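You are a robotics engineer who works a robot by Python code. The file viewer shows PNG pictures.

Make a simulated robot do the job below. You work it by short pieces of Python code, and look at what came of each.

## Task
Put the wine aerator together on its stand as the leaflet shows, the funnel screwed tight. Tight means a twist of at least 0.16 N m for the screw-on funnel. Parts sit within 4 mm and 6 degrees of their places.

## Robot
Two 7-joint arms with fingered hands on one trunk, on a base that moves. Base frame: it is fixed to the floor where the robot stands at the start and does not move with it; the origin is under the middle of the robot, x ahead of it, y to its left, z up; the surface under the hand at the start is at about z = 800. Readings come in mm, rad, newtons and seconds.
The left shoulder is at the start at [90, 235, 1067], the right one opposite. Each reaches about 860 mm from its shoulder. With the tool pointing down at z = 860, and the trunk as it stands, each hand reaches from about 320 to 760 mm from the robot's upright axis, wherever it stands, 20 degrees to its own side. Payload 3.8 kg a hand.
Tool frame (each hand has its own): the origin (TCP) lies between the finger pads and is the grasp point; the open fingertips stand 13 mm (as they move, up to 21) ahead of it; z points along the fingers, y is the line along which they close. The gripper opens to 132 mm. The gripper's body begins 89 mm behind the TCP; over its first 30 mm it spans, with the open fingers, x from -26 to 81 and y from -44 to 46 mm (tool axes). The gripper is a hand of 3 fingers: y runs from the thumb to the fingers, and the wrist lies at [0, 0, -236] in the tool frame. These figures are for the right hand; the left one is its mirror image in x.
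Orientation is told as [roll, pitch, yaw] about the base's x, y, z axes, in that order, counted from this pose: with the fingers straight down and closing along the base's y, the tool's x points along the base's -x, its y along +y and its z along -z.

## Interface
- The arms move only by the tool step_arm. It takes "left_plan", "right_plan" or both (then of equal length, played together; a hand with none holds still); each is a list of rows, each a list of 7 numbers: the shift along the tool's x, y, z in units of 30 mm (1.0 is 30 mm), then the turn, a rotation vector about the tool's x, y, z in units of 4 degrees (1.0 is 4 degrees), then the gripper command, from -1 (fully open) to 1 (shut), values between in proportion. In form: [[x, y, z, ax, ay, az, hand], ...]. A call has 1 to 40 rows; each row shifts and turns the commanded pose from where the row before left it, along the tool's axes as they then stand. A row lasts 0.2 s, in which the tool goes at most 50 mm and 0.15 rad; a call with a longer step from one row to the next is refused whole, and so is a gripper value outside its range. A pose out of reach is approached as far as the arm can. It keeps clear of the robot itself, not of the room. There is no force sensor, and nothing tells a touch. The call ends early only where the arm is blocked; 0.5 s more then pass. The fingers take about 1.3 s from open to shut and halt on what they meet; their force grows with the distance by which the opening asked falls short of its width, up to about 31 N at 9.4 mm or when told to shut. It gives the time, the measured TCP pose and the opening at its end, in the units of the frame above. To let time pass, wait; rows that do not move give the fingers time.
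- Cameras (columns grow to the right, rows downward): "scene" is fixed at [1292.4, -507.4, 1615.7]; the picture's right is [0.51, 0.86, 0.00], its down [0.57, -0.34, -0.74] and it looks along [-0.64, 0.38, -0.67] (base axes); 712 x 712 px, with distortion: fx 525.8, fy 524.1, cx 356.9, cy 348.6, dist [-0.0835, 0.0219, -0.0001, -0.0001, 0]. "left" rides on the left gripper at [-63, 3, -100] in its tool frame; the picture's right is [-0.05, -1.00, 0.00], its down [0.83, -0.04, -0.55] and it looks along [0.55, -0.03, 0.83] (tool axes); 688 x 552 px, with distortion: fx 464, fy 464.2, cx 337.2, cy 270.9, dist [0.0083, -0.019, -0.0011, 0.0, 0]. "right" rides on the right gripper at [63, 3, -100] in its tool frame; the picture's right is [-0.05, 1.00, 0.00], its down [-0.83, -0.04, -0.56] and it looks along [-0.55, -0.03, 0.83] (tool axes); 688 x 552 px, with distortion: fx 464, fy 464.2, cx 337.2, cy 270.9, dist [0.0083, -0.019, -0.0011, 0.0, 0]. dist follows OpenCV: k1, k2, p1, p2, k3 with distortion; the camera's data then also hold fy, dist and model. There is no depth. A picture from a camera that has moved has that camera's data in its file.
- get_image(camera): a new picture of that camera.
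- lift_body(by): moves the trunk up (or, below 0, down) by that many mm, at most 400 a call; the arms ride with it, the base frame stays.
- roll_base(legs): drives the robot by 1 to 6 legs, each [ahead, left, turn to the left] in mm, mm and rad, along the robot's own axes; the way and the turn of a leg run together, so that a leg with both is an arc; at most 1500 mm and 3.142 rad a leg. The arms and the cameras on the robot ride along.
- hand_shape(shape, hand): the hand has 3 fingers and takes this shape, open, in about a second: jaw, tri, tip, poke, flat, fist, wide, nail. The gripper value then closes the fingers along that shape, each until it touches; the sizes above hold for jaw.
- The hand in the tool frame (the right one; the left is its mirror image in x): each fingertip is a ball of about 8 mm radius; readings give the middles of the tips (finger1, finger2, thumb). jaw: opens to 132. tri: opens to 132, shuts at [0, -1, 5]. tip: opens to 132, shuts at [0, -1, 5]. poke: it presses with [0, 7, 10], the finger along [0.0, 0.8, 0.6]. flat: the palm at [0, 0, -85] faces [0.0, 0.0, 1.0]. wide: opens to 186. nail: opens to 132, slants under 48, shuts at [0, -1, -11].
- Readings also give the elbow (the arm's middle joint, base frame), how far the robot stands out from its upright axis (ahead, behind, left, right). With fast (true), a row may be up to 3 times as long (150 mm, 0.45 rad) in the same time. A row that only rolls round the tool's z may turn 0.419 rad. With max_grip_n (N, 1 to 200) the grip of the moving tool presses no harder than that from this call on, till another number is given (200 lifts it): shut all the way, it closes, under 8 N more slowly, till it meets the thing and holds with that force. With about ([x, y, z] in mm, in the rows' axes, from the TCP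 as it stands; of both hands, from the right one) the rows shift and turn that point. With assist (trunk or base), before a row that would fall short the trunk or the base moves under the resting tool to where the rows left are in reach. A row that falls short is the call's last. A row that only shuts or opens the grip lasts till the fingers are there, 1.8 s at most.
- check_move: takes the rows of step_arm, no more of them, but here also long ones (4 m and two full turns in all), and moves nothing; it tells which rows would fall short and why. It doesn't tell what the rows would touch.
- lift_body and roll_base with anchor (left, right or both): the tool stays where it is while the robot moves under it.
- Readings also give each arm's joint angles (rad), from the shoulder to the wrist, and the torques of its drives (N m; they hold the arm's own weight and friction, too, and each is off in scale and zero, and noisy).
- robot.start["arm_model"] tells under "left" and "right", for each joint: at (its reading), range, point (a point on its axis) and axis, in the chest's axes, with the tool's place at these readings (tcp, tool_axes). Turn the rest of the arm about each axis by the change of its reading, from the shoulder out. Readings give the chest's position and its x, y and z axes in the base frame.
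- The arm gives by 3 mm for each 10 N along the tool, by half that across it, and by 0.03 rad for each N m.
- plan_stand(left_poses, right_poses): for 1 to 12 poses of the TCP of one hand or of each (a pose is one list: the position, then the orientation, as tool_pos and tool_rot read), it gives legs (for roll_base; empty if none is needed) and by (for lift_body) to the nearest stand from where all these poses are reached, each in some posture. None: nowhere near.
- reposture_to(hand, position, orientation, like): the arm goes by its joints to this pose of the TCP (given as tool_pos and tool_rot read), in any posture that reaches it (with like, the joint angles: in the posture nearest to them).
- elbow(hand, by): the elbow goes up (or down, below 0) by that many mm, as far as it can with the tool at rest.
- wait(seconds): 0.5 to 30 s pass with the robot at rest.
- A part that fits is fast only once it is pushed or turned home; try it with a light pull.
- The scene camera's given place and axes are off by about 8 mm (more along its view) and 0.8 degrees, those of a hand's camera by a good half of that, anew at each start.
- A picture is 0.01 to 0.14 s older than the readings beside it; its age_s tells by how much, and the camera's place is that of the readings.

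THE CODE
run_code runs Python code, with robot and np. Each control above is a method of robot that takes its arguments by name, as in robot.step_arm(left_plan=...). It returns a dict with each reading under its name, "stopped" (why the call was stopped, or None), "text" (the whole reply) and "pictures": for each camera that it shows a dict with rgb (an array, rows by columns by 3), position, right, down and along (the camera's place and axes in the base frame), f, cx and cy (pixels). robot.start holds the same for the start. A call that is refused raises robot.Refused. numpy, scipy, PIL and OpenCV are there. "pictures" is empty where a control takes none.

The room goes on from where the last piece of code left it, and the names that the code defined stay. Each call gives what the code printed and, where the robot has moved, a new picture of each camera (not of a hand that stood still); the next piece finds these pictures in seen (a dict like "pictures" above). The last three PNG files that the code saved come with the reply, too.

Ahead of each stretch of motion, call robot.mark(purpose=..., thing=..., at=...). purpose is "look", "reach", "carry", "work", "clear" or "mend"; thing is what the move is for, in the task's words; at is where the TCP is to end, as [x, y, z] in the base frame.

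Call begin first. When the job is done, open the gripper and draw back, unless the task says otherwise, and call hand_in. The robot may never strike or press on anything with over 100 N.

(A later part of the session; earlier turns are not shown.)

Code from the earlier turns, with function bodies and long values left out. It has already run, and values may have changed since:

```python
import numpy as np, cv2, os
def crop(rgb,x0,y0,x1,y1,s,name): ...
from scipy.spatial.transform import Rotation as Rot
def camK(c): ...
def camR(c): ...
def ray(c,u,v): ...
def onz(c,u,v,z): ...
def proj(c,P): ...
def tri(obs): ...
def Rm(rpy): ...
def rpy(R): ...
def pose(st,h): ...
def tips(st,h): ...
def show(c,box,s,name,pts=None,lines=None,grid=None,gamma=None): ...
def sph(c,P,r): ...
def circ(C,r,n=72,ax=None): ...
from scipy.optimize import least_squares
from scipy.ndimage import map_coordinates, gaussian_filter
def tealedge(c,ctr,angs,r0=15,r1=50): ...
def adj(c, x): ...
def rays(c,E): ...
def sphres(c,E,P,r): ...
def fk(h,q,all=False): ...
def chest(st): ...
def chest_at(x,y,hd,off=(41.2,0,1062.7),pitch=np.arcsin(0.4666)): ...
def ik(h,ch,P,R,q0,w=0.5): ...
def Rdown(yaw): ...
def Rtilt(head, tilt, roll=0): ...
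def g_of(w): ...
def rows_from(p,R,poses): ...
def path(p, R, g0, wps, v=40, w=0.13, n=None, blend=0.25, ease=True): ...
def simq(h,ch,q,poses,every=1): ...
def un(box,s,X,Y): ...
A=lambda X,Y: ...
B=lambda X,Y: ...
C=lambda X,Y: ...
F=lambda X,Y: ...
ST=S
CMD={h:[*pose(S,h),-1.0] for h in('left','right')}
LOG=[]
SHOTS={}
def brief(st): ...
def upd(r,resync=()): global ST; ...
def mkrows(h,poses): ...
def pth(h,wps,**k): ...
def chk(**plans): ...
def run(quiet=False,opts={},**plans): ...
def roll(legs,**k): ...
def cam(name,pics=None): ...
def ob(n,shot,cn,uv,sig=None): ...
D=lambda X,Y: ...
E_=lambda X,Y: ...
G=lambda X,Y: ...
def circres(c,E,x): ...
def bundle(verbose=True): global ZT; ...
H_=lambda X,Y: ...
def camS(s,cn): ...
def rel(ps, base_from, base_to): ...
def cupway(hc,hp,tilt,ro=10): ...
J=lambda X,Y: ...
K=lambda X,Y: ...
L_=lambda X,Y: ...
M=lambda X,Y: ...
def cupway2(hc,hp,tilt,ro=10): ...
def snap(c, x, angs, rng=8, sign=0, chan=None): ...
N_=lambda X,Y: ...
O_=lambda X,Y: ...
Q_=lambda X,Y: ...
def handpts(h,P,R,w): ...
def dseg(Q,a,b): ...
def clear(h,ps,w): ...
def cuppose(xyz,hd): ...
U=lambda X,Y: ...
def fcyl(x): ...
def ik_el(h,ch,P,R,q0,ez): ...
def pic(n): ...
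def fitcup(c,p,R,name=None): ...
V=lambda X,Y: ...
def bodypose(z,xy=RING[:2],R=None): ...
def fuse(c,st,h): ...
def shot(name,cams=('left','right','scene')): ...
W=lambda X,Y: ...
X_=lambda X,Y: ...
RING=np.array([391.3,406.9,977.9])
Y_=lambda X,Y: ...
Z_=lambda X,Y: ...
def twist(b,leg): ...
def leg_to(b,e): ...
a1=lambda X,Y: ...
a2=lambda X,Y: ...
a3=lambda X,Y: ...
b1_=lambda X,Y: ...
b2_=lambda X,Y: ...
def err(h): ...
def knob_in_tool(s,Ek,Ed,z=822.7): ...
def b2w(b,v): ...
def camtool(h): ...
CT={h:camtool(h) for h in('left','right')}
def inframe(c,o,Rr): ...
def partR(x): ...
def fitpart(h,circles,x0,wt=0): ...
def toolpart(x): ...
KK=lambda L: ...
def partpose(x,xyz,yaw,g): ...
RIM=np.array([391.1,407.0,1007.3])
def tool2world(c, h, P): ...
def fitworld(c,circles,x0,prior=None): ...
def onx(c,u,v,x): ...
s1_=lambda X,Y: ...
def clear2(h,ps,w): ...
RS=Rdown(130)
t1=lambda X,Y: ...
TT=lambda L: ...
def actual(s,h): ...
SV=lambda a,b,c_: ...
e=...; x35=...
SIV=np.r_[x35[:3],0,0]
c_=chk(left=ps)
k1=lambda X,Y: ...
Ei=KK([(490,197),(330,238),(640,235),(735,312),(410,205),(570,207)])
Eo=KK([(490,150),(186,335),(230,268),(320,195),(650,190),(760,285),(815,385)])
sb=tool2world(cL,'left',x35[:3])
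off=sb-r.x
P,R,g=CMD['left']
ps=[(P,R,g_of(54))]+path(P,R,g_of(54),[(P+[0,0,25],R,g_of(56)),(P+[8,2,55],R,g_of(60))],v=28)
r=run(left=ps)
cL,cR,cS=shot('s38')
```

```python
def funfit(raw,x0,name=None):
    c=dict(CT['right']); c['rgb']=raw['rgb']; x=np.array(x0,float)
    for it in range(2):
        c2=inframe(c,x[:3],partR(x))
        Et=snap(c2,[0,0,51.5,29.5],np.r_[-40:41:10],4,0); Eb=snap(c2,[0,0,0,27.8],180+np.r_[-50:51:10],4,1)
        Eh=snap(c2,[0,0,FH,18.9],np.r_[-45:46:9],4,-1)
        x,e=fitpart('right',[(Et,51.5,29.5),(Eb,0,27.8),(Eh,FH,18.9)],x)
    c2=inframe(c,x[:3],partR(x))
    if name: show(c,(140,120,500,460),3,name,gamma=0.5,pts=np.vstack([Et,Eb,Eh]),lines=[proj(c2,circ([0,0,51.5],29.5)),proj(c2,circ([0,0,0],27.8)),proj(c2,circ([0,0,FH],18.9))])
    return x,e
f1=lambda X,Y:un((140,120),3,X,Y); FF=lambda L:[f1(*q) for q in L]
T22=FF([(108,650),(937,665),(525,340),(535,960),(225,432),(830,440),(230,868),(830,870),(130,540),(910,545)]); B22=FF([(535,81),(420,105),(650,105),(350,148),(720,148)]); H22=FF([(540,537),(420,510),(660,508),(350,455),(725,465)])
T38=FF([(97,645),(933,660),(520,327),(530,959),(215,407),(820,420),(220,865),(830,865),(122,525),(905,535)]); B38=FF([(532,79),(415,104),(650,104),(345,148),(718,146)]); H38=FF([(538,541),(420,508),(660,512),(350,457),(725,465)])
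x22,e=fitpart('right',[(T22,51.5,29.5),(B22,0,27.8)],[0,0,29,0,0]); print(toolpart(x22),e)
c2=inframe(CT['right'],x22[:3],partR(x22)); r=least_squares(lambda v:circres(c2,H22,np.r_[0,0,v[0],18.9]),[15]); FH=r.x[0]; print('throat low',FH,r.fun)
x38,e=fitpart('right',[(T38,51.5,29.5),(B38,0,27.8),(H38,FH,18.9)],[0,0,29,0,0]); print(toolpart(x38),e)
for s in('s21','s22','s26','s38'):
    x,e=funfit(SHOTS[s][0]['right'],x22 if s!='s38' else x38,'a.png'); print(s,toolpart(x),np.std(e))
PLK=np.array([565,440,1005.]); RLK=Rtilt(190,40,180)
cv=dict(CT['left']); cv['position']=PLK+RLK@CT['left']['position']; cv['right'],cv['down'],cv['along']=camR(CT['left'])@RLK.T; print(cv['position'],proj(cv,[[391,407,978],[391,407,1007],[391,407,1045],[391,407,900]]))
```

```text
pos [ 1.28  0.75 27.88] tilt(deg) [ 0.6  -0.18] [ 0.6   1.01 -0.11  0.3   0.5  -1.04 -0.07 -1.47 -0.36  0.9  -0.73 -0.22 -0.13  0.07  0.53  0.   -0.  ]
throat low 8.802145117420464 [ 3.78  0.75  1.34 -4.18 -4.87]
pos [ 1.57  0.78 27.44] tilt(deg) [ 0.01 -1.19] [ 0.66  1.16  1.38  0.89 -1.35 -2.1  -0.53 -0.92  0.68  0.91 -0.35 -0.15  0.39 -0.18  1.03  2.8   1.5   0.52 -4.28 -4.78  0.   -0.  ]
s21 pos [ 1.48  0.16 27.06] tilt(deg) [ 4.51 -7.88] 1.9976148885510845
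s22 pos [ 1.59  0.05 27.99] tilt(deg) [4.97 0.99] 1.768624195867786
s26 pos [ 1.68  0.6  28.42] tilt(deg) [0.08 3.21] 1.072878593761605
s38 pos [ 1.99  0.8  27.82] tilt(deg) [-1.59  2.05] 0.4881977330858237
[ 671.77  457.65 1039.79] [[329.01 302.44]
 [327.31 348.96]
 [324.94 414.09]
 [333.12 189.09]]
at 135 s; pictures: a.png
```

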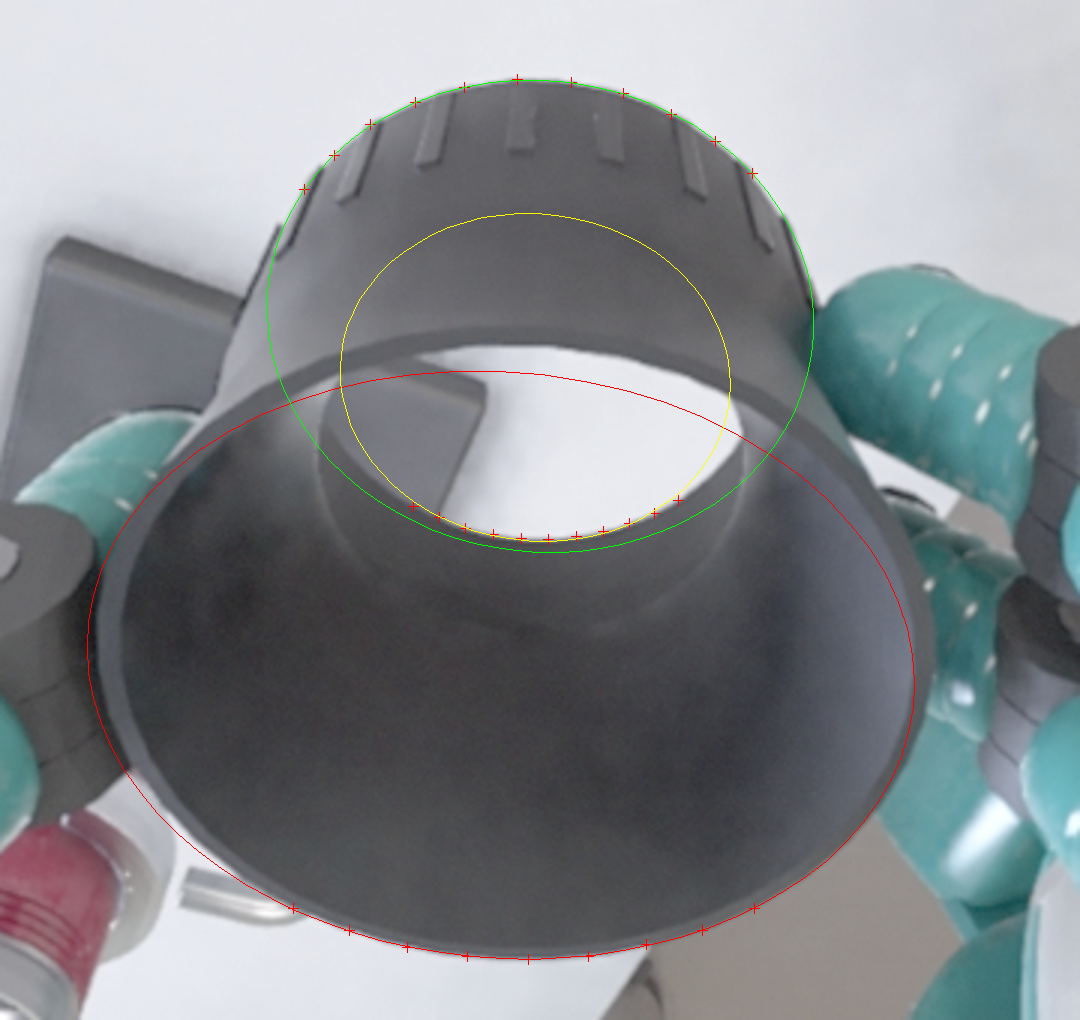

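```python
x38,e=fitpart('right',[(T38,51.5,29.5),(B38,0,27.8)],[0,0,29,0,0]); print(toolpart(x38),e)
c2=inframe(CT['right'],x38[:3],partR(x38)); r=least_squares(lambda v:circres(c2,H38,np.r_[0,0,0,v[0]]),[24]); print('inner r at bottom',r.x,r.fun); FRI=r.x[0]
x38,e=fitpart('right',[(T38,51.5,29.5),(B38,0,27.8),(H38,0,FRI)],x38); print(toolpart(x38),e)
FUN=x38.copy(); FUN[3:]*=0.7
AX=np.array([391.0,407.2]); YAW0=38
n=16
pl=pth('left',[(np.array([500,425,1075.]),Rtilt(250,15,180+0),g_of(60)),(PLK,RLK,g_of(60))],n=n)
pl=pth('left',[(np.array([520,428,1068.]),Rot.from_matrix(CMD['left'][1]).__mul__(Rot.from_rotvec(0.45*(Rot.from_matrix(CMD['left'][1].T@RLK).as_rotvec()))).as_matrix(),g_of(60)),(PLK,RLK,g_of(60))],n=n)
pr0=pth('right',[partpose(FUN,[330,420,1052],YAW0,1),partpose(FUN,[*AX,1042],YAW0,1),partpose(FUN,[*AX,1024],YAW0,1)],n=10,blend=0.2)
pr=[tuple(CMD['right'])]*6+pr0
dmin=[]
for a,b in zip(pl,pr):
    Q1,r1=handpts('left',a[0],a[1],60); Q2,r2=handpts('right',b[0],b[1],50); dmin.append(round((np.linalg.norm(Q1[:,None]-Q2[None],axis=2)-r1[:,None]-r2[None]).min()))
print(dmin,clear2('left',pl,60),clear2('right',pr,50))
c_=chk(left=pl,right=pr)
simq('left',chest(ST),np.array(ST['left_joint angles']),pl,5); q=simq('right',chest(ST),np.array(ST['right_joint angles']),pr,5)
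```

```text
pos [ 1.48  0.58 27.56] tilt(deg) [ 0.23 -1.24] [ 0.6   0.88  1.55  0.71 -1.42 -1.9  -0.47 -1.38  0.55  0.92 -0.54 -0.1  -0.02  0.04  0.48  0.   -0.  ]
inner r at bottom [24.17] [-0.13  0.85  0.17 -0.28 -0.54]
pos [ 1.49  0.63 27.55] tilt(deg) [ 0.17 -1.23] [ 0.58  0.9   1.53  0.7  -1.39 -1.95 -0.54 -1.32  0.58  0.89 -0.5  -0.13  0.07 -0.03  0.61 -0.16  0.73  0.23 -0.44 -0.42  0.   -0.  ]
[134, 160, 179, 200, 220, 239, 242, 230, 214, 199, 186, 174, 163, 154, 149, 146] {'post': (91.3, 2, 4), 'ring': (86.8, 3, 4), 'bottle': (85.5, 1, 0), 'table': (184.5, 15, 4), 'L3': (358.0, 15, 17), 'L1': (198.5, 0, 1)} {'post': (63.9, 15, 4), 'ring': (62.4, 15, 4), 'bottle': (59.1, 15, 9), 'table': (237.4, 15, 4), 'L3': (574.9, 15, 10), 'L1': (181.9, 15, 10)}
every row is in reach
left fingertips at the last pose, as now bent (base frame): [[564.0, 479.0, 992.0], [546.0, 476.0, 1007.0], [569.0, 402.0, 1000.0]]
right fingertips at the last pose, as now bent (base frame): [[363.0, 425.0, 1047.0], [383.0, 439.0, 1046.0], [413.0, 381.0, 1047.0]]
0 [ 409.  411. 1076.] [ 2.03  0.44 -1.18  1.36  1.76 -1.73  0.3 ] err 0.0 elbow [ 696.  493. 1256.]
5 [ 498.  425. 1070.] [ 1.85  0.84 -1.06  1.95  1.62 -1.55 -0.18] err 0.0 elbow [ 836.  505. 1234.]
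10 [ 540.  433. 1039.] [ 1.56  1.12 -0.94  2.19  1.56 -1.25 -0.9 ] err 0.0 elbow [ 933.  552. 1188.]
15 [ 565.  440. 1005.] [ 1.28  1.24 -0.85  2.17  1.73 -1.01 -1.79] err 0.0 elbow [ 980.  598. 1147.]
0 [ 169.  456. 1095.] [ 1.65  1.57 -0.96  1.94  1.92 -1.81 -2.75] err 0.0 elbow [ -22.  673. 1252.]
5 [ 169.  456. 1095.] [ 1.65  1.57 -0.96  1.94  1.92 -1.81 -2.75] err 0.0 elbow [ -22.  673. 1252.]
10 [ 290.  430. 1083.] [ 1.76  1.21 -1.02  1.9   1.85 -1.81 -2.62] err 0.0 elbow [  44.  579. 1242.]
15 [ 393.  408. 1052.] [ 1.81  0.91 -1.1   1.77  1.75 -1.76 -2.53] err 0.0 elbow [ 125.  521. 1228.]
at 135 s; pictures: scene
```

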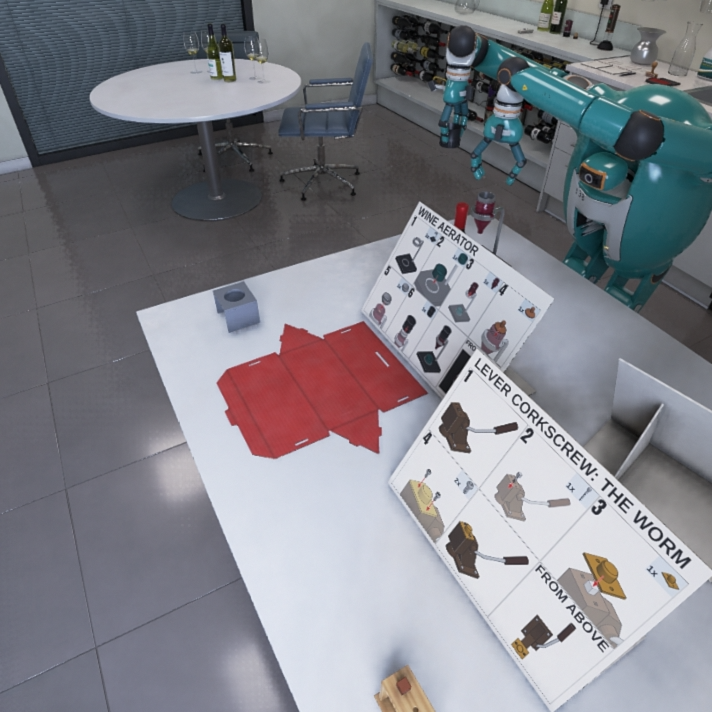

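```python
YAW0=55
pr0=pth('right',[partpose(FUN,[330,420,1052],YAW0-6,1),partpose(FUN,[*AX,1042],YAW0,1),partpose(FUN,[*AX,1024],YAW0,1)],n=11,blend=0.2)
pr=[tuple(CMD['right'])]*5+pr0
c_=chk(left=pl,right=pr)
if 'every row' in c_['text']:
    robot.mark(purpose='carry',thing='funnel',at=partpose(FUN,[*AX,1005],YAW0,1)[0].tolist())
    r=run(left=pl,right=pr); brief(r); print(r['right_fingertips'],r["right joints allow a turn about the tool's z of"],r['right_joint torques'])
    cL,cR,cS=shot('s39')
    show(cR,(140,60,500,460),2.7,'a.png',grid=20,gamma=0.6,lines=[proj(cR,circ(RING,33.05)),proj(cR,circ([*AX,1007.7],23.5))])
    show(cL,(230,260,430,480),5,'b.png',grid=10,gamma=0.7,lines=[proj(cL,circ(RING,33.05)),proj(cL,circ([*AX,1007.7],23.5)),proj(cL,circ(tool2world(cR,'right',x38[:3]),27.8))])
```

```text
every row is in reach
left fingertips at the last pose, as now bent (base frame): [[564.0, 479.0, 992.0], [546.0, 476.0, 1007.0], [569.0, 402.0, 1000.0]]
right fingertips at the last pose, as now bent (base frame): [[359.0, 416.0, 1047.0], [373.0, 435.0, 1046.0], [419.0, 389.0, 1047.0]]
left err [-1.5 -0.2 -1.3] [ 0.04  0.   -0.18]
right err [-0.65 -1.16 -0.93] [-0.12 -0.27 -0.05]
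t 138.7 stopped None base [493.6, 856.0, -1.585] chest [495.8, 853.1, 1160.9]
left [563.5, 439.8, 1003.7] [ 0.1 40.   9.9] w 59.6 q [1.276, 1.241, -0.857, 2.171, 1.723, -1.007, -1.791] elb [979.6, 598.3, 1149.1]
right [392.0, 407.2, 1050.6] [-0.2  0.8 54.9] w 47.8 q [1.772, 0.897, -1.058, 1.775, 1.728, -1.785, -2.822] elb [124.6, 520.8, 1221.8]
[[12.4, 33.8, 5.4], [-11.9, 32.5, 5.2], [-0.2, -32.1, 3.2]] [5.934, -0.175] [13.71, 3.9, 8.4, 2.27, 0.01, 0.22, -0.09]
at 139 s; pictures: scene, right, left, a.png, b.png
```

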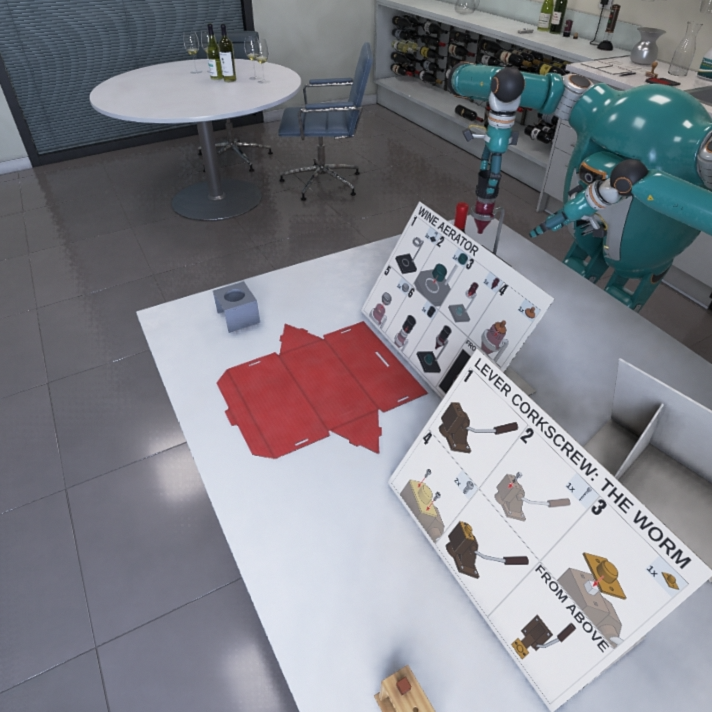

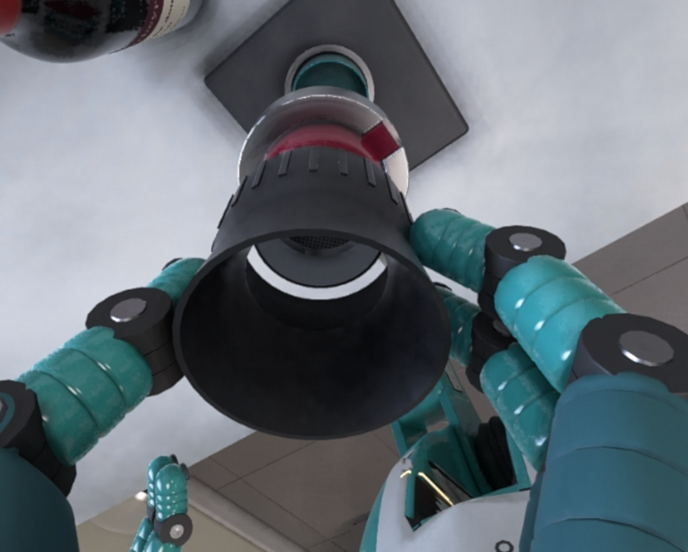

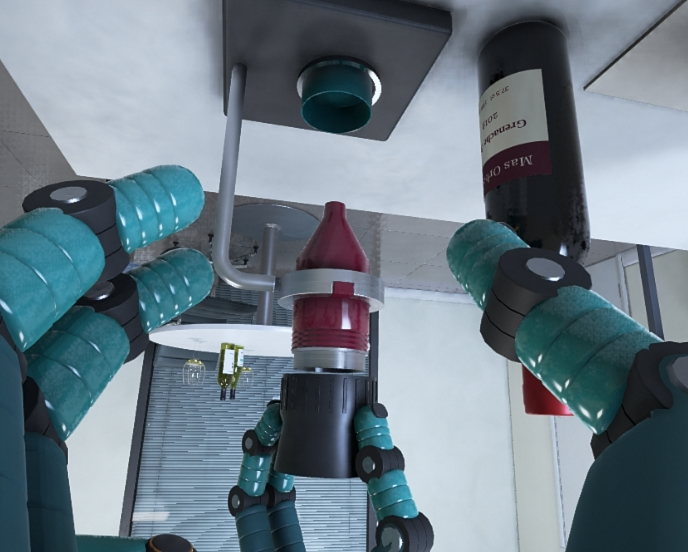

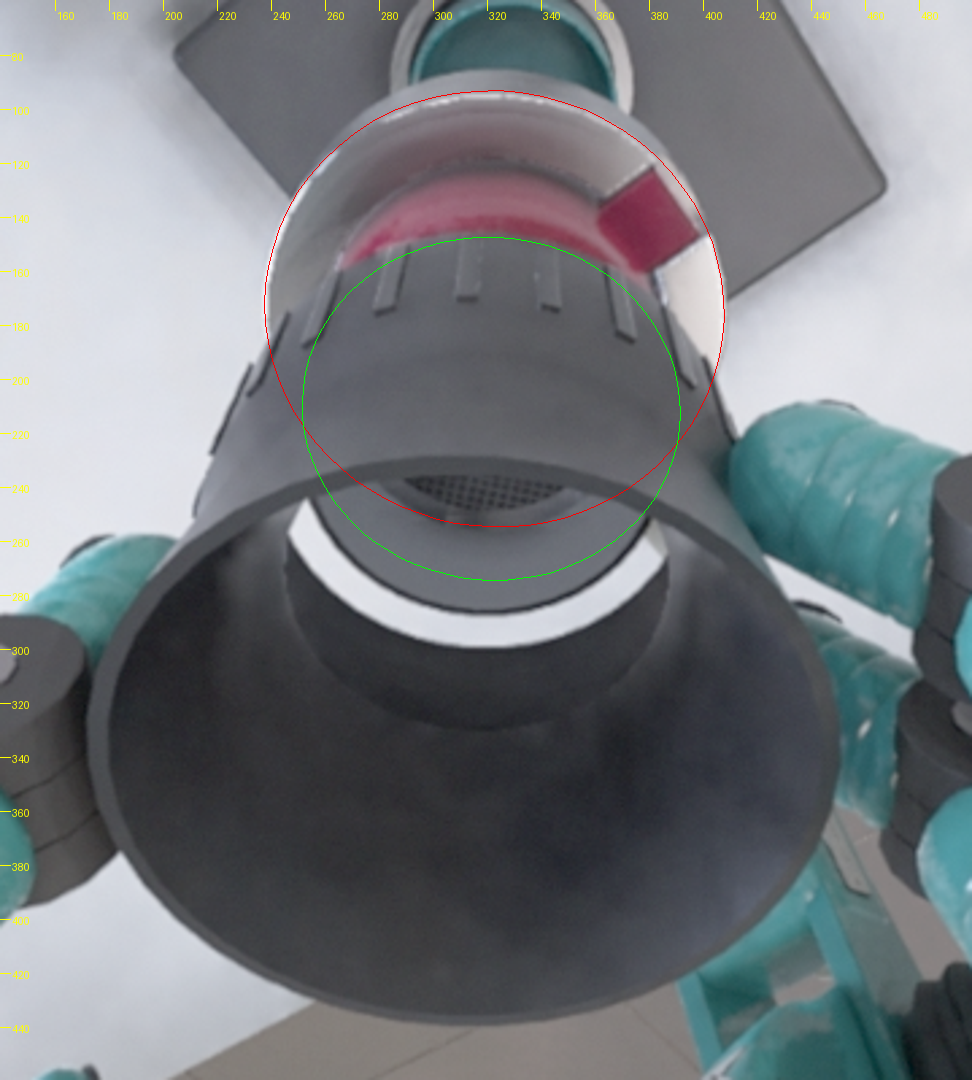

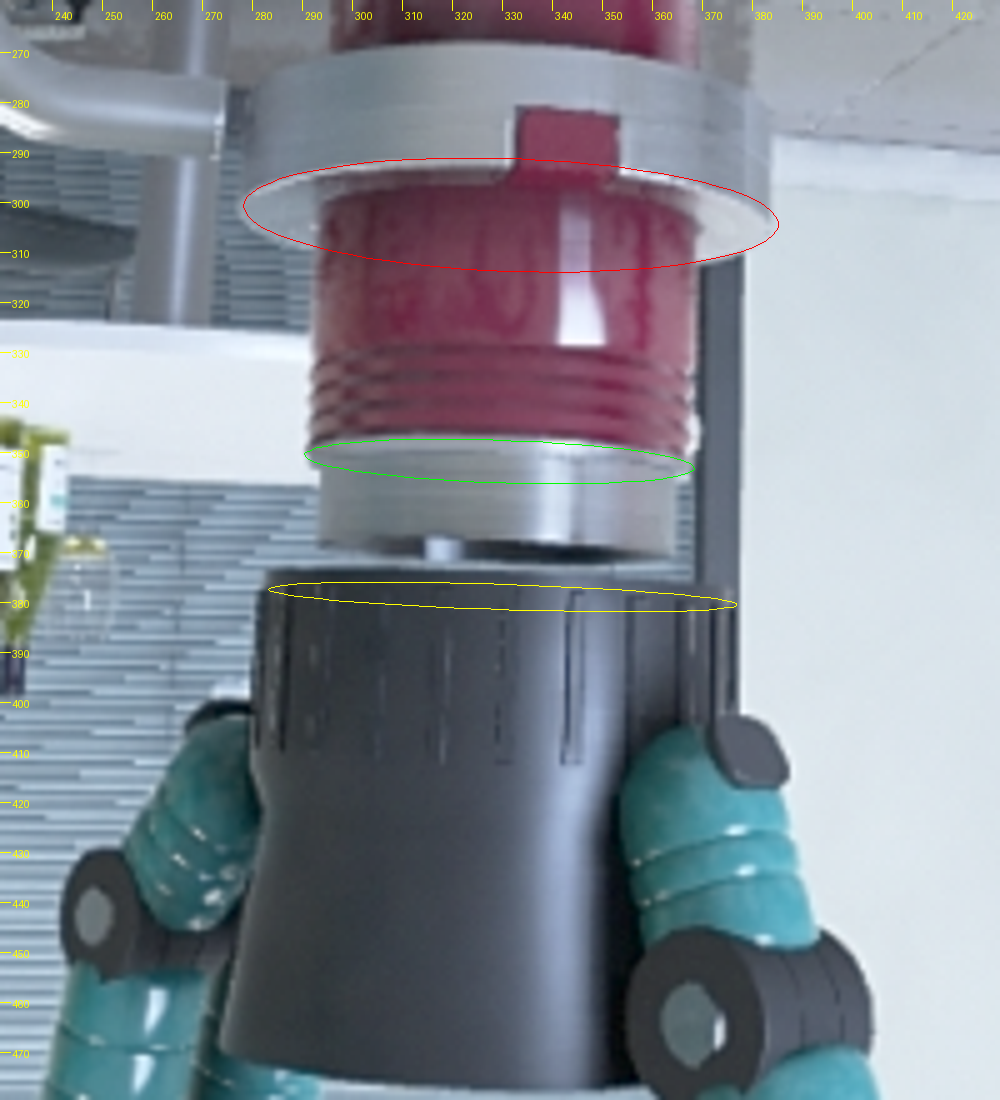

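```python
g1=lambda X,Y:un((140,60),2.7,X,Y); GG=lambda L:[g1(*q) for q in L]
r=least_squares(lambda x:np.r_[circres(cR,GG([(485,609),(314,502),(650,520),(372,572),(600,570)]),np.r_[x,20.07]),(x[2]-1019.3)/0.7],[391,407,1019]); sc_=r.x; print('sieve top',sc_,r.fun)
fb=tool2world(cR,'right',x38[:3]); print('funnel bottom',fb,'offset',fb-sc_)
def funz(cL):
    # height of the funnel's bottom edge, from the side view (near edge, middle)
    a=cL['rgb'].astype(float); u=proj(cL,[419,411,1000])[0]; out=[]
    zs=np.arange(980,1030,0.05); ax=cL['position'][:2]-AX; ax/=np.linalg.norm(ax)
    for th in(-25,-15,-5,5):
        e=Rot.from_euler('z',th,degrees=True).as_matrix()[:2,:2]@ax; uv=proj(cL,np.c_[np.tile(AX+27.8*e,(len(zs),1)),zs])
        s=map_coordinates(a[...,0],[uv[:,1],uv[:,0]],order=1); lo=np.median(s[(zs>1026)]); i=np.where(s>lo+22)[0]; out.append(zs[i[-1]] if len(i) else np.nan)
    return np.round(out,2)
print(funz(cL))
off=fb-sc_
if np.hypot(*off[:2])<2.5:
    P,R,g=CMD['right']; d=np.r_[-off[:2]*0.7,0]; z0=np.median(funz(cL))
    r=run(right=[(P+d+[0,0,-dz],R,1) for dz in(3,8,12,15,z0-1004.5)]); print(r['right_tool_pos'],r['right_fingertips'],r['right_joint torques'])
    cLraw=pic('left'); cL=dict(cL); cL['rgb']=cLraw['rgb']; print(funz(cL)); CLFIX=dict(cL)
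    show(cL,(230,260,430,480),5,'b.png',grid=10,gamma=0.7)
```

```text
sieve top [ 391.4   406.8  1019.95] [ 0.66 -1.83 -2.42  0.11  0.88  0.92]
funnel bottom [ 390.52  406.17 1023.55] offset [-0.89 -0.63  3.61]
[1021.4  1018.95 1022.2  1022.25]
right err [-0.08 -1.6   1.07] [-0.05 -0.18 -0.05]
[393.2, 407.2, 1035.3] [[12.4, 33.8, 5.4], [-11.9, 32.5, 5.2], [-0.2, -32.1, 3.2]] [14.06, 1.88, 7.67, 1.86, -0.11, 0.8, -0.02]
[1023.9   997.35 1001.75 1001.9 ]
at 140 s; pictures: scene, right, b.png
```

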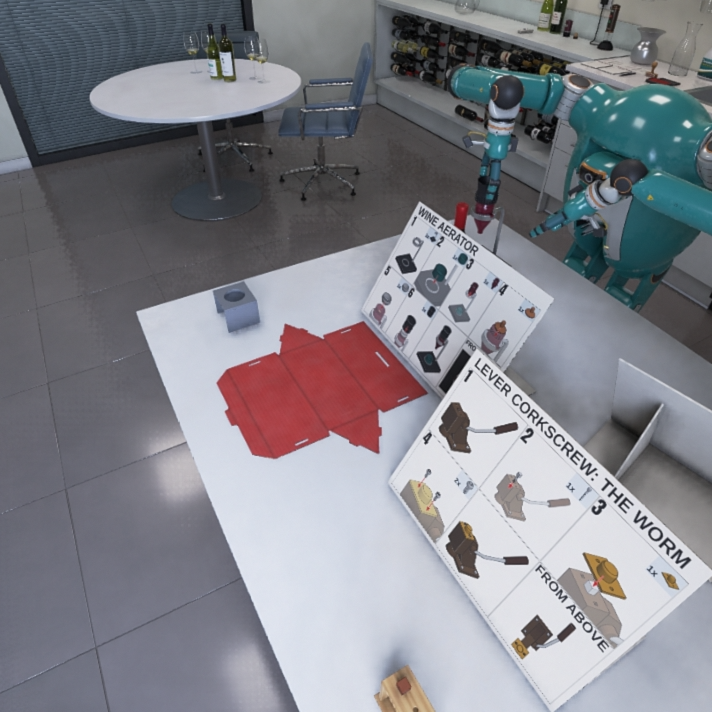

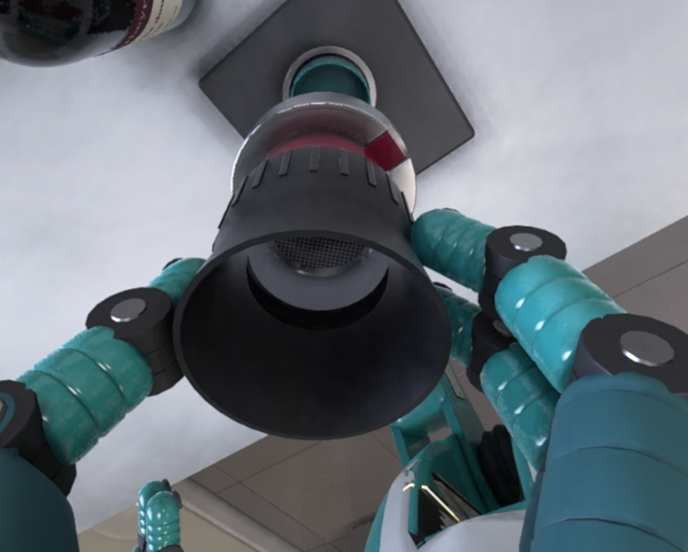

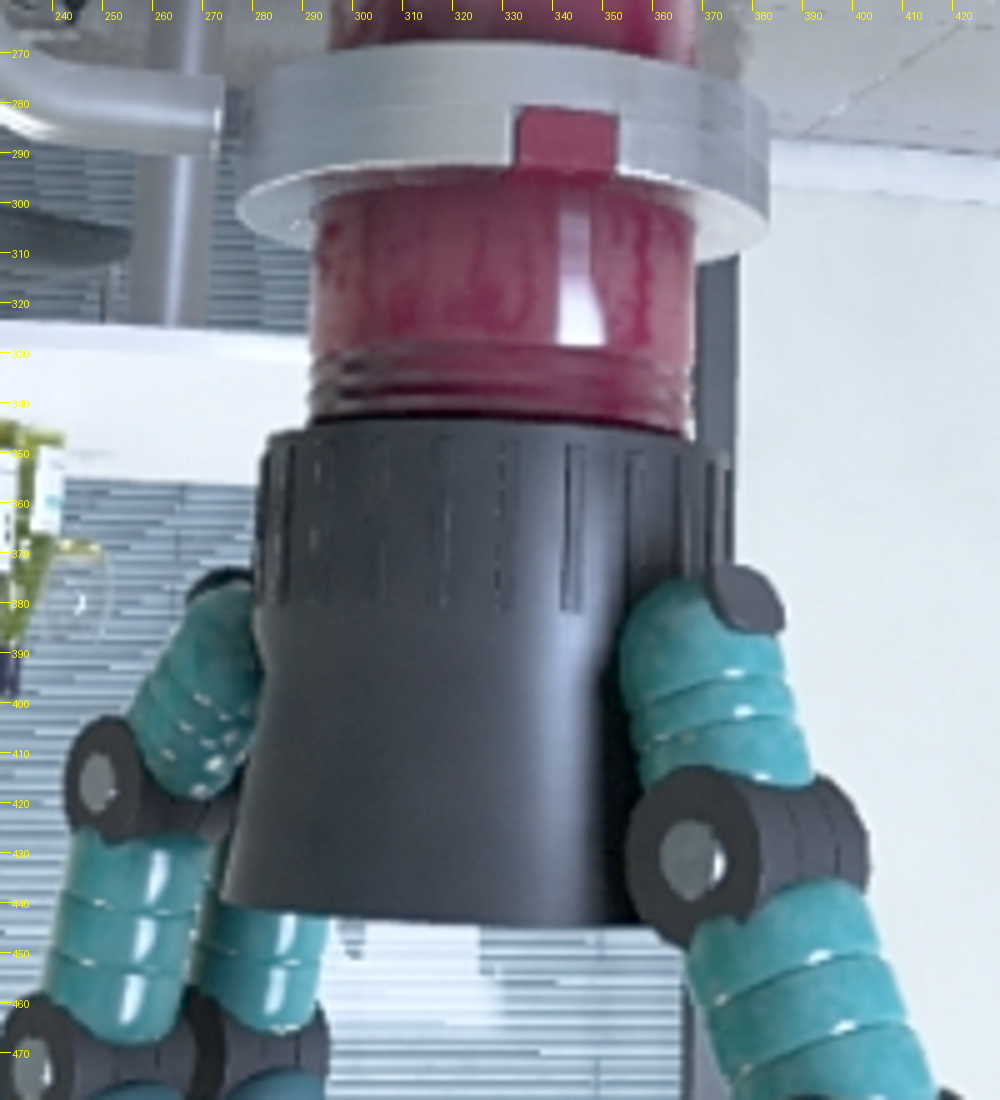

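```python
from scipy.signal import fftconvolve
def edgev(rgb,u0,u1,v0,v1,sign):
    a=gaussian_filter(rgb.astype(float).mean(2)[:,u0:u1].mean(1),0.7); d=np.gradient(a)*sign; i=v0+np.argmax(d[v0:v1]); 
    return i+0.5*(d[i-1]-d[i+1])/(d[i-1]-2*d[i]+d[i+1])
def edgeu(rgb,v0,v1,u0,u1,sign):
    a=rgb.astype(float); a=gaussian_filter((a[...,0]-a[...,1])[v0:v1].mean(0),0.7); d=np.gradient(a)*sign; i=u0+np.argmax(d[u0:u1]); return i+0.5*(d[i-1]-d[i+1])/(d[i-1]-2*d[i]+d[i+1])
def botv(rgb):
    a=rgb.astype(float); out=[]
    for u in(310,322,334):
        s=gaussian_filter((a[...,0]-a[...,1])[:,u-3:u+4].mean(1),0.6); th=8; i=300+np.where(s[300:365]>th)[0][-1]; out.append(i+(s[i]-th)/(s[i]-s[i+1]))
    return np.array(out)
SC=dict(yaw=YAW0,xyz=CMD['right'][0]+CMD['right'][1]@FUN[:3],turn=0); HIST=[]
def state(tag=''):
    rgb=pic('left')['rgb']; bv=botv(rgb); lu=(edgeu(rgb,284,292,326,340,1)+edgeu(rgb,284,292,346,360,-1))/2
    tq=ST['right_joint torques']; p,R=pose(ST,'right'); er=np.degrees(Rot.from_matrix(R@CMD['right'][1].T).as_rotvec())
    HIST.append((SC['turn'],bv.mean(),lu,tq[6],rgb))
    print(tag,'turn',SC['turn'],'botv',bv,'lug u %.2f'%lu,'tq',tq,'q7',ST['right_joint angles'][6],'err',p-CMD['right'][0],er,'w',ST['right_gripper_width'],'zc %.1f'%SC['xyz'][2])
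    return rgb
def screw(deg,dz,step=20,opts={}):
    n=int(np.ceil(abs(deg)/step)); ps=[]
    for i in range(1,n+1): ps.append(partpose(FUN,SC['xyz']+[0,0,-dz*i/n],SC['yaw']-deg*i/n,1))
    r=run(right=ps,quiet=True,opts=opts); SC['yaw']-=deg; SC['xyz']=SC['xyz']+[0,0,-dz]; SC['turn']+=deg; return r
state('start')
ps=[partpose(FUN,SC['xyz']+[0,0,-0.5*i],SC['yaw']-20*i,1) for i in range(1,6)]; print(np.round(mkrows('right',ps),3))
try: chk(right=ps)
except robot.Refused as e: print(e)
```

```text
start turn 0 botv [341.54 341.96 343.63] lug u 342.85 tq [14.06, 1.88, 7.67, 1.86, -0.11, 0.8, -0.02] q7 -2.817 err [-0.08 -1.6   1.07] [-0.05 -0.18 -0.05] w 47.8 zc 1006.7
[[ 0.01 -0.02  0.02 -0.07 -0.01  5.    1.  ]
 [ 0.01 -0.02  0.02 -0.07 -0.01  5.    1.  ]
 [ 0.01 -0.02  0.02 -0.07 -0.01  5.    1.  ]
 [ 0.01 -0.02  0.02 -0.07 -0.01  5.    1.  ]
 [ 0.01 -0.02  0.02 -0.07 -0.01  5.    1.  ]]
every row is in reach
right fingertips at the last pose, as now bent (base frame): [[408.0, 437.0, 1027.0], [424.0, 419.0, 1027.0], [370.0, 382.0, 1028.0]]
at 140 s; pictures: scene
```

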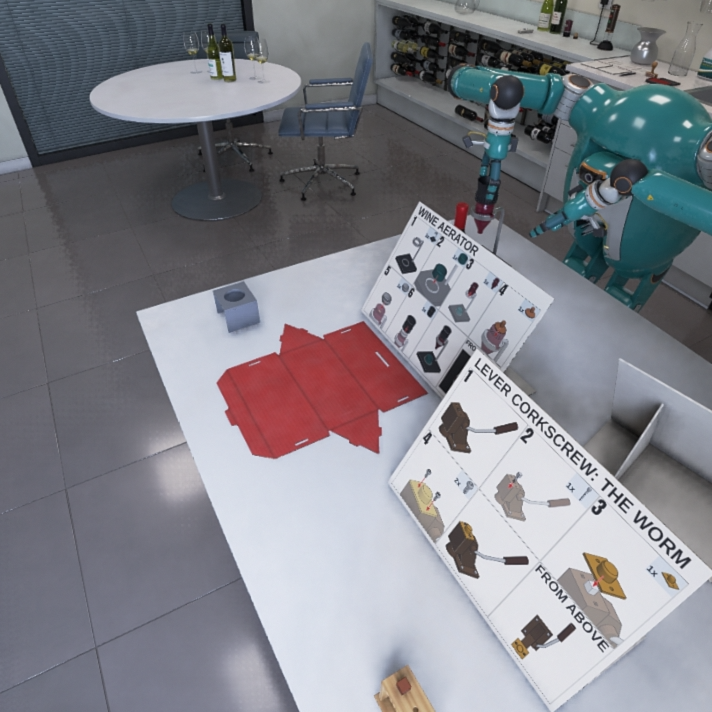

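```python
robot.mark(purpose='work',thing='funnel',at=partpose(FUN,[*AX,996],YAW0,1)[0].tolist())
screw(100,2.8,opts=dict(max_grip_n=12)); rgb=state()
show({'rgb':rgb},(230,260,430,480),5,'b.png',grid=10,gamma=0.7)
```

```text
turn 100 botv [341.36 342.09 342.36] lug u 343.14 tq [12.12, 2.47, 6.67, 2.04, -0.02, 1.09, -0.06] q7 -1.107 err [ 0.12 -0.81  3.27] [0.03 0.04 0.14] w 49.5 zc 1003.9
at 141 s; pictures: scene, right, b.png
```

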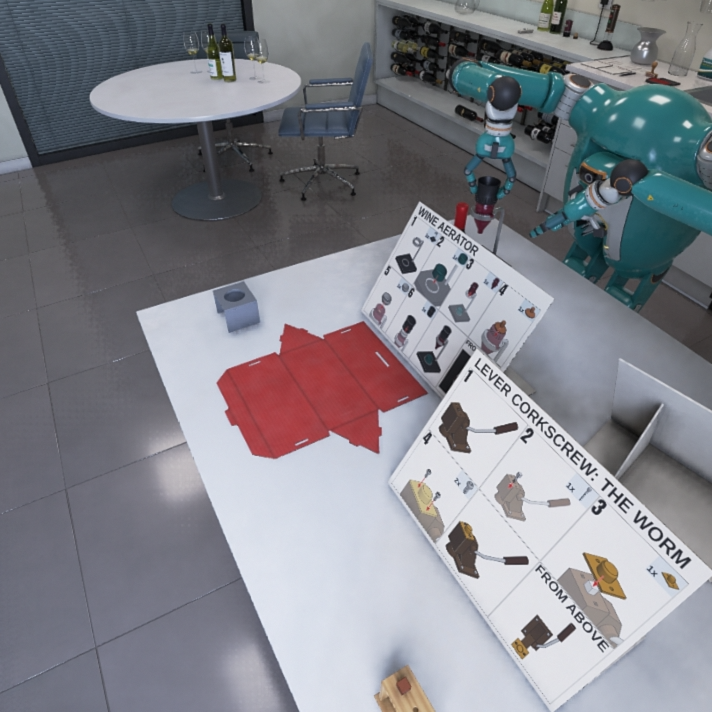

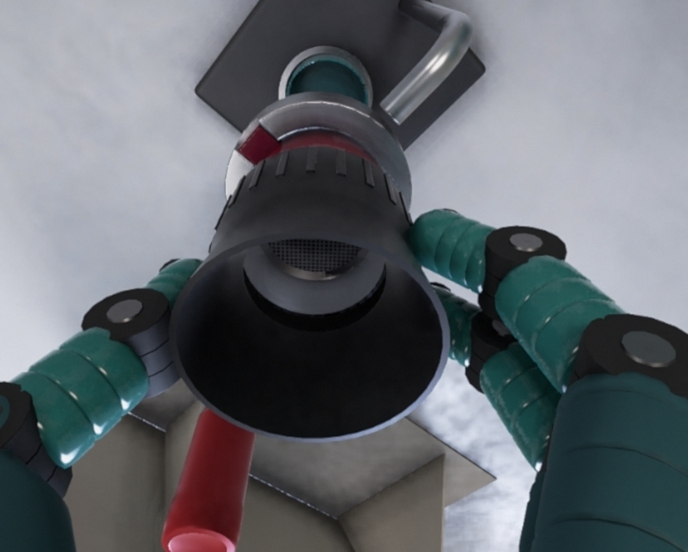

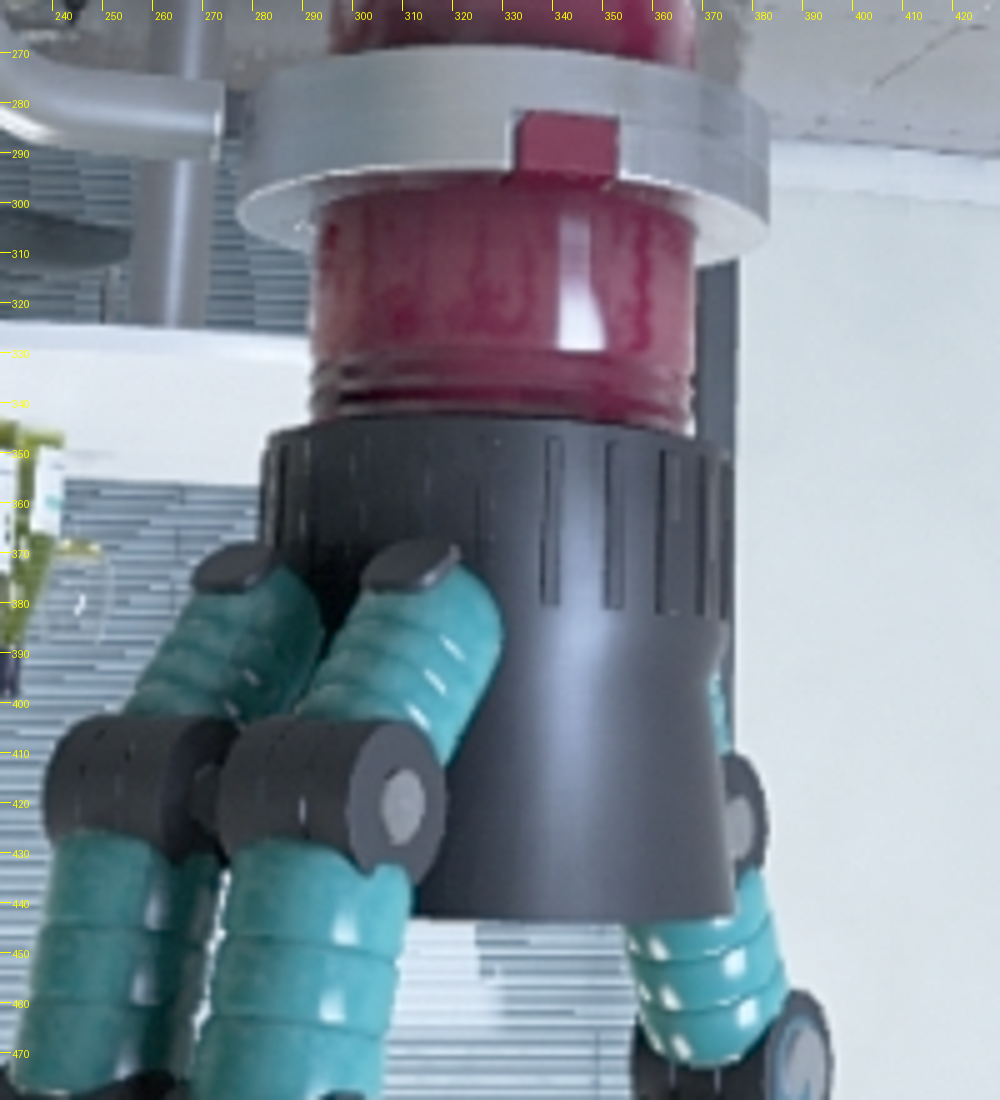

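```python
def lugv(rgb):
    a=rgb.astype(float); s=gaussian_filter((a[...,0]-a[...,1])[:,337:349].mean(1),0.7); d=np.gradient(s); i=275+np.argmax(d[275:288]); return i+0.5*(d[i-1]-d[i+1])/(d[i-1]-2*d[i]+d[i+1])
def gap(rgb):
    # collar's lower edge below the lug's edge, in px (dark collar against red body)
    a=rgb.astype(float); s=gaussian_filter(a[...,0][:,341:347].mean(1),0.6); r_=gaussian_filter((a[...,0]-a[...,2])[:,350:362].mean(1),0.6)
    th=5; i=300+np.where(r_[300:365]>th)[0][-1]; return i+(r_[i]-th)/(r_[i]-r_[i+1])-lugv(rgb)
print([round(gap(h[4]),2) for h in HIST])
for k in range(3):
    screw(78,0.5); rgb=state(); print('gap',round(gap(rgb),2))
    if abs(ST['right_joint torques'][6])>0.2 or abs(HIST[-1][2]-HIST[0][2])>2 or ST['stopped']: break
show({'rgb':rgb},(230,260,430,480),5,'b.png',grid=10,gamma=0.7); print(ST["right joints allow a turn about the tool's z of"])
```

```text
[np.float64(63.42), np.float64(61.81)]
 turn 178 botv [340.38 340.97 341.48] lug u 343.55 tq [12.34, 1.79, 5.94, 1.76, 0.02, 0.31, 0.06] q7 0.236 err [ 0.99 -1.02  2.47] [-0.22 -0.12  0.04] w 49.6 zc 1003.4
gap 60.44
 turn 256 botv [335.69 338.47 339.51] lug u 342.97 tq [13.15, 2.2, 6.44, 0.63, 0.07, 0.42, -0.05] q7 1.597 err [-0.09 -0.37  1.67] [-0.23  0.03  0.11] w 49.5 zc 1002.9
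gap 59.52
 turn 334 botv [335.69 337.57 339.04] lug u 343.26 tq [12.78, 0.42, 6.84, 1.32, 0.3, 0.77, -0.01] q7 2.957 err [-0.6  -2.21  1.87] [ 0.1   0.27 -0.22] w 49.5 zc 1002.4
gap 58.22
[0.0, -5.934]
at 145 s; pictures: scene, right, b.png
```

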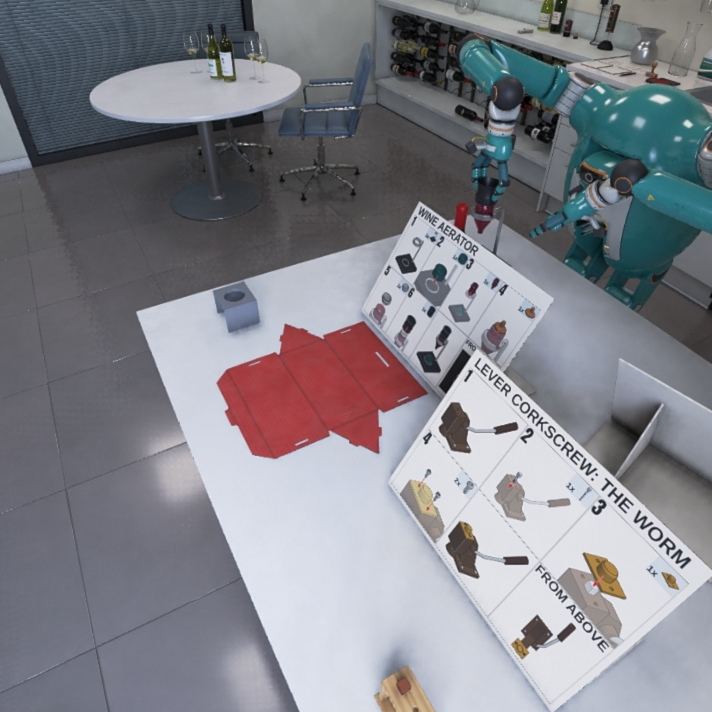

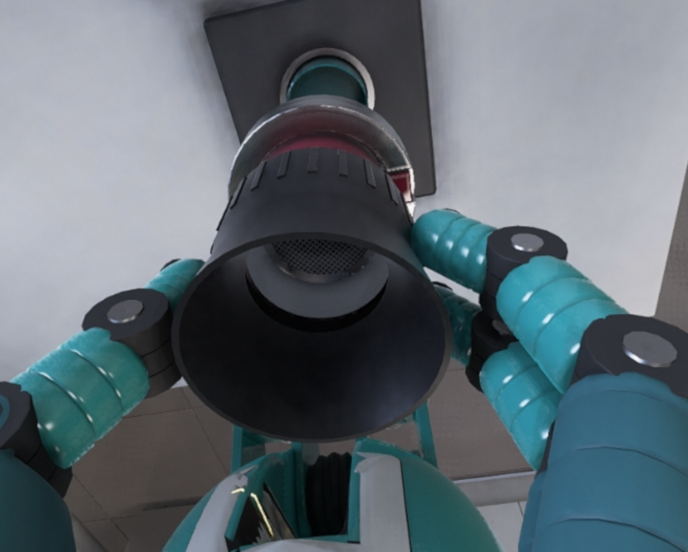

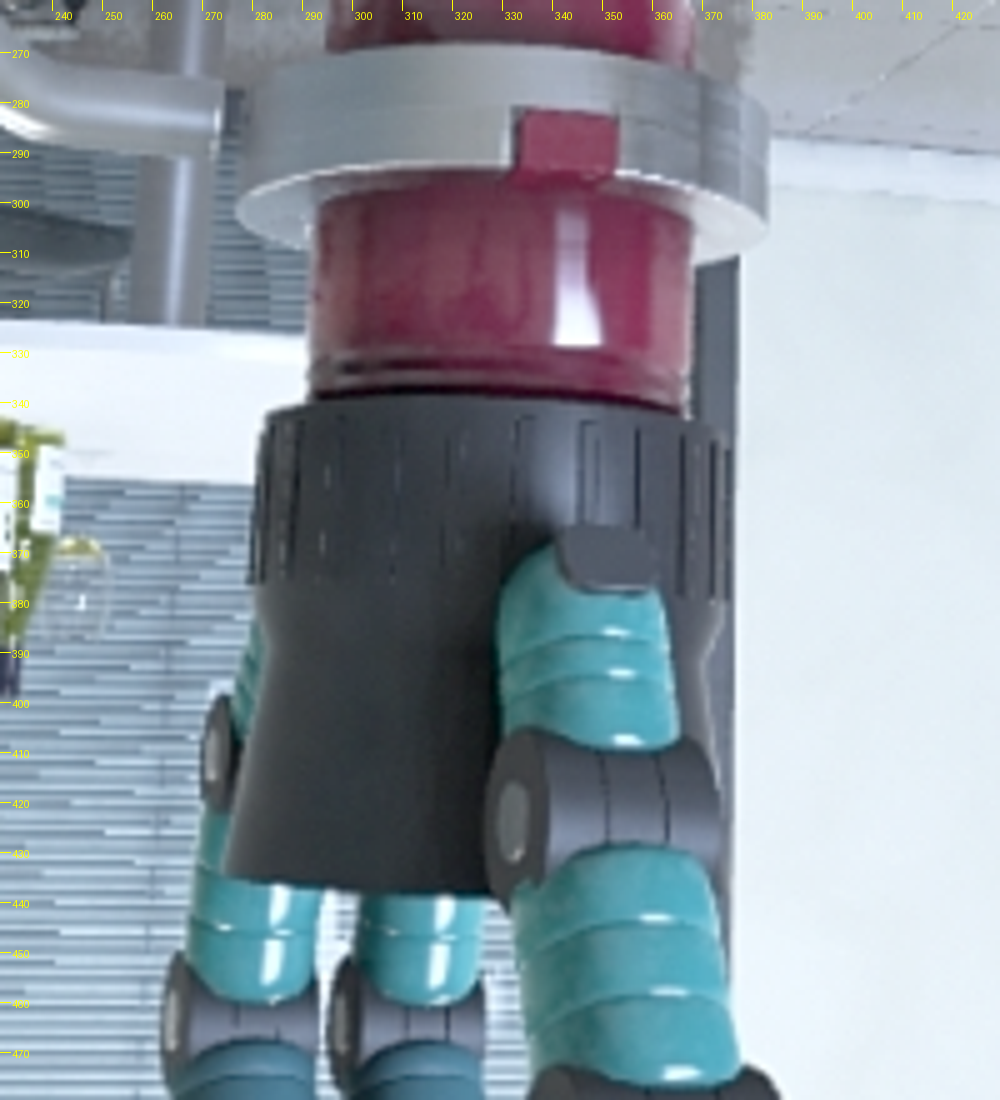

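```python
def rewind(deg,zc):
    global FUN
    P,R,g=CMD['right']; FUN=np.array([0.9,0.6,22.5,0,0]); go=g_of(70)
    ps=[(P+[0,0,1.0],R,g_of(62)),(P+[0,0,1.0],R,go)]
    xyz=np.r_[SC['xyz'][:2],zc]; n=int(np.ceil(deg/23)); 
    P0_,R0_,_=partpose(FUN,xyz,SC['yaw'],go); ps[1]=(P0_,R0_,go)
    for i in range(1,n+1): ps.append(partpose(FUN,xyz,SC['yaw']+deg*i/n,go))
    ps.append(partpose(FUN,xyz,SC['yaw']+deg,1))
    SC['yaw']+=deg; SC['xyz']=xyz
    return ps
P,R,g=CMD['right']
r=run(right=[(P,R,g_of(70))]); print(r['right_gripper_width'],r['right_joint torques'])
ps=rewind(333,1005.0)[1:]; c_=chk(right=ps)
r=run(right=ps); print(r['right_fingertips']); rgb=state(); print('gap',round(gap(rgb),2),ST["right joints allow a turn about the tool's z of"])
show({'rgb':rgb},(230,260,430,480),5,'b.png',grid=10,gamma=0.7)
```

```text
right err [-0.1  -2.31 -0.03] [0.08 0.1  0.07]
68.6 [13.66, 3.05, 7.71, 0.72, 0.02, 0.12, -0.02]
every row is in reach
right fingertips at the last pose, as now bent (base frame): [[351.0, 423.0, 1023.0], [366.0, 441.0, 1023.0], [428.0, 381.0, 1024.0]]
right err [ 1.56 -0.62  0.  ] [0.23 0.12 0.03]
[[12.4, 32.7, 5.0], [-11.8, 33.1, 4.6], [-0.1, -32.8, 4.4]]
 turn 334 botv [335.53 337.69 339.21] lug u 342.60 tq [14.17, 3.03, 8.26, 2.06, -0.06, 0.13, -0.11] q7 -2.808 err [ 1.56 -0.62  0.  ] [0.23 0.12 0.03] w 49.0 zc 1005.0
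gap 58.31 [5.934, -0.175]
at 151 s; pictures: scene, right, b.png
```

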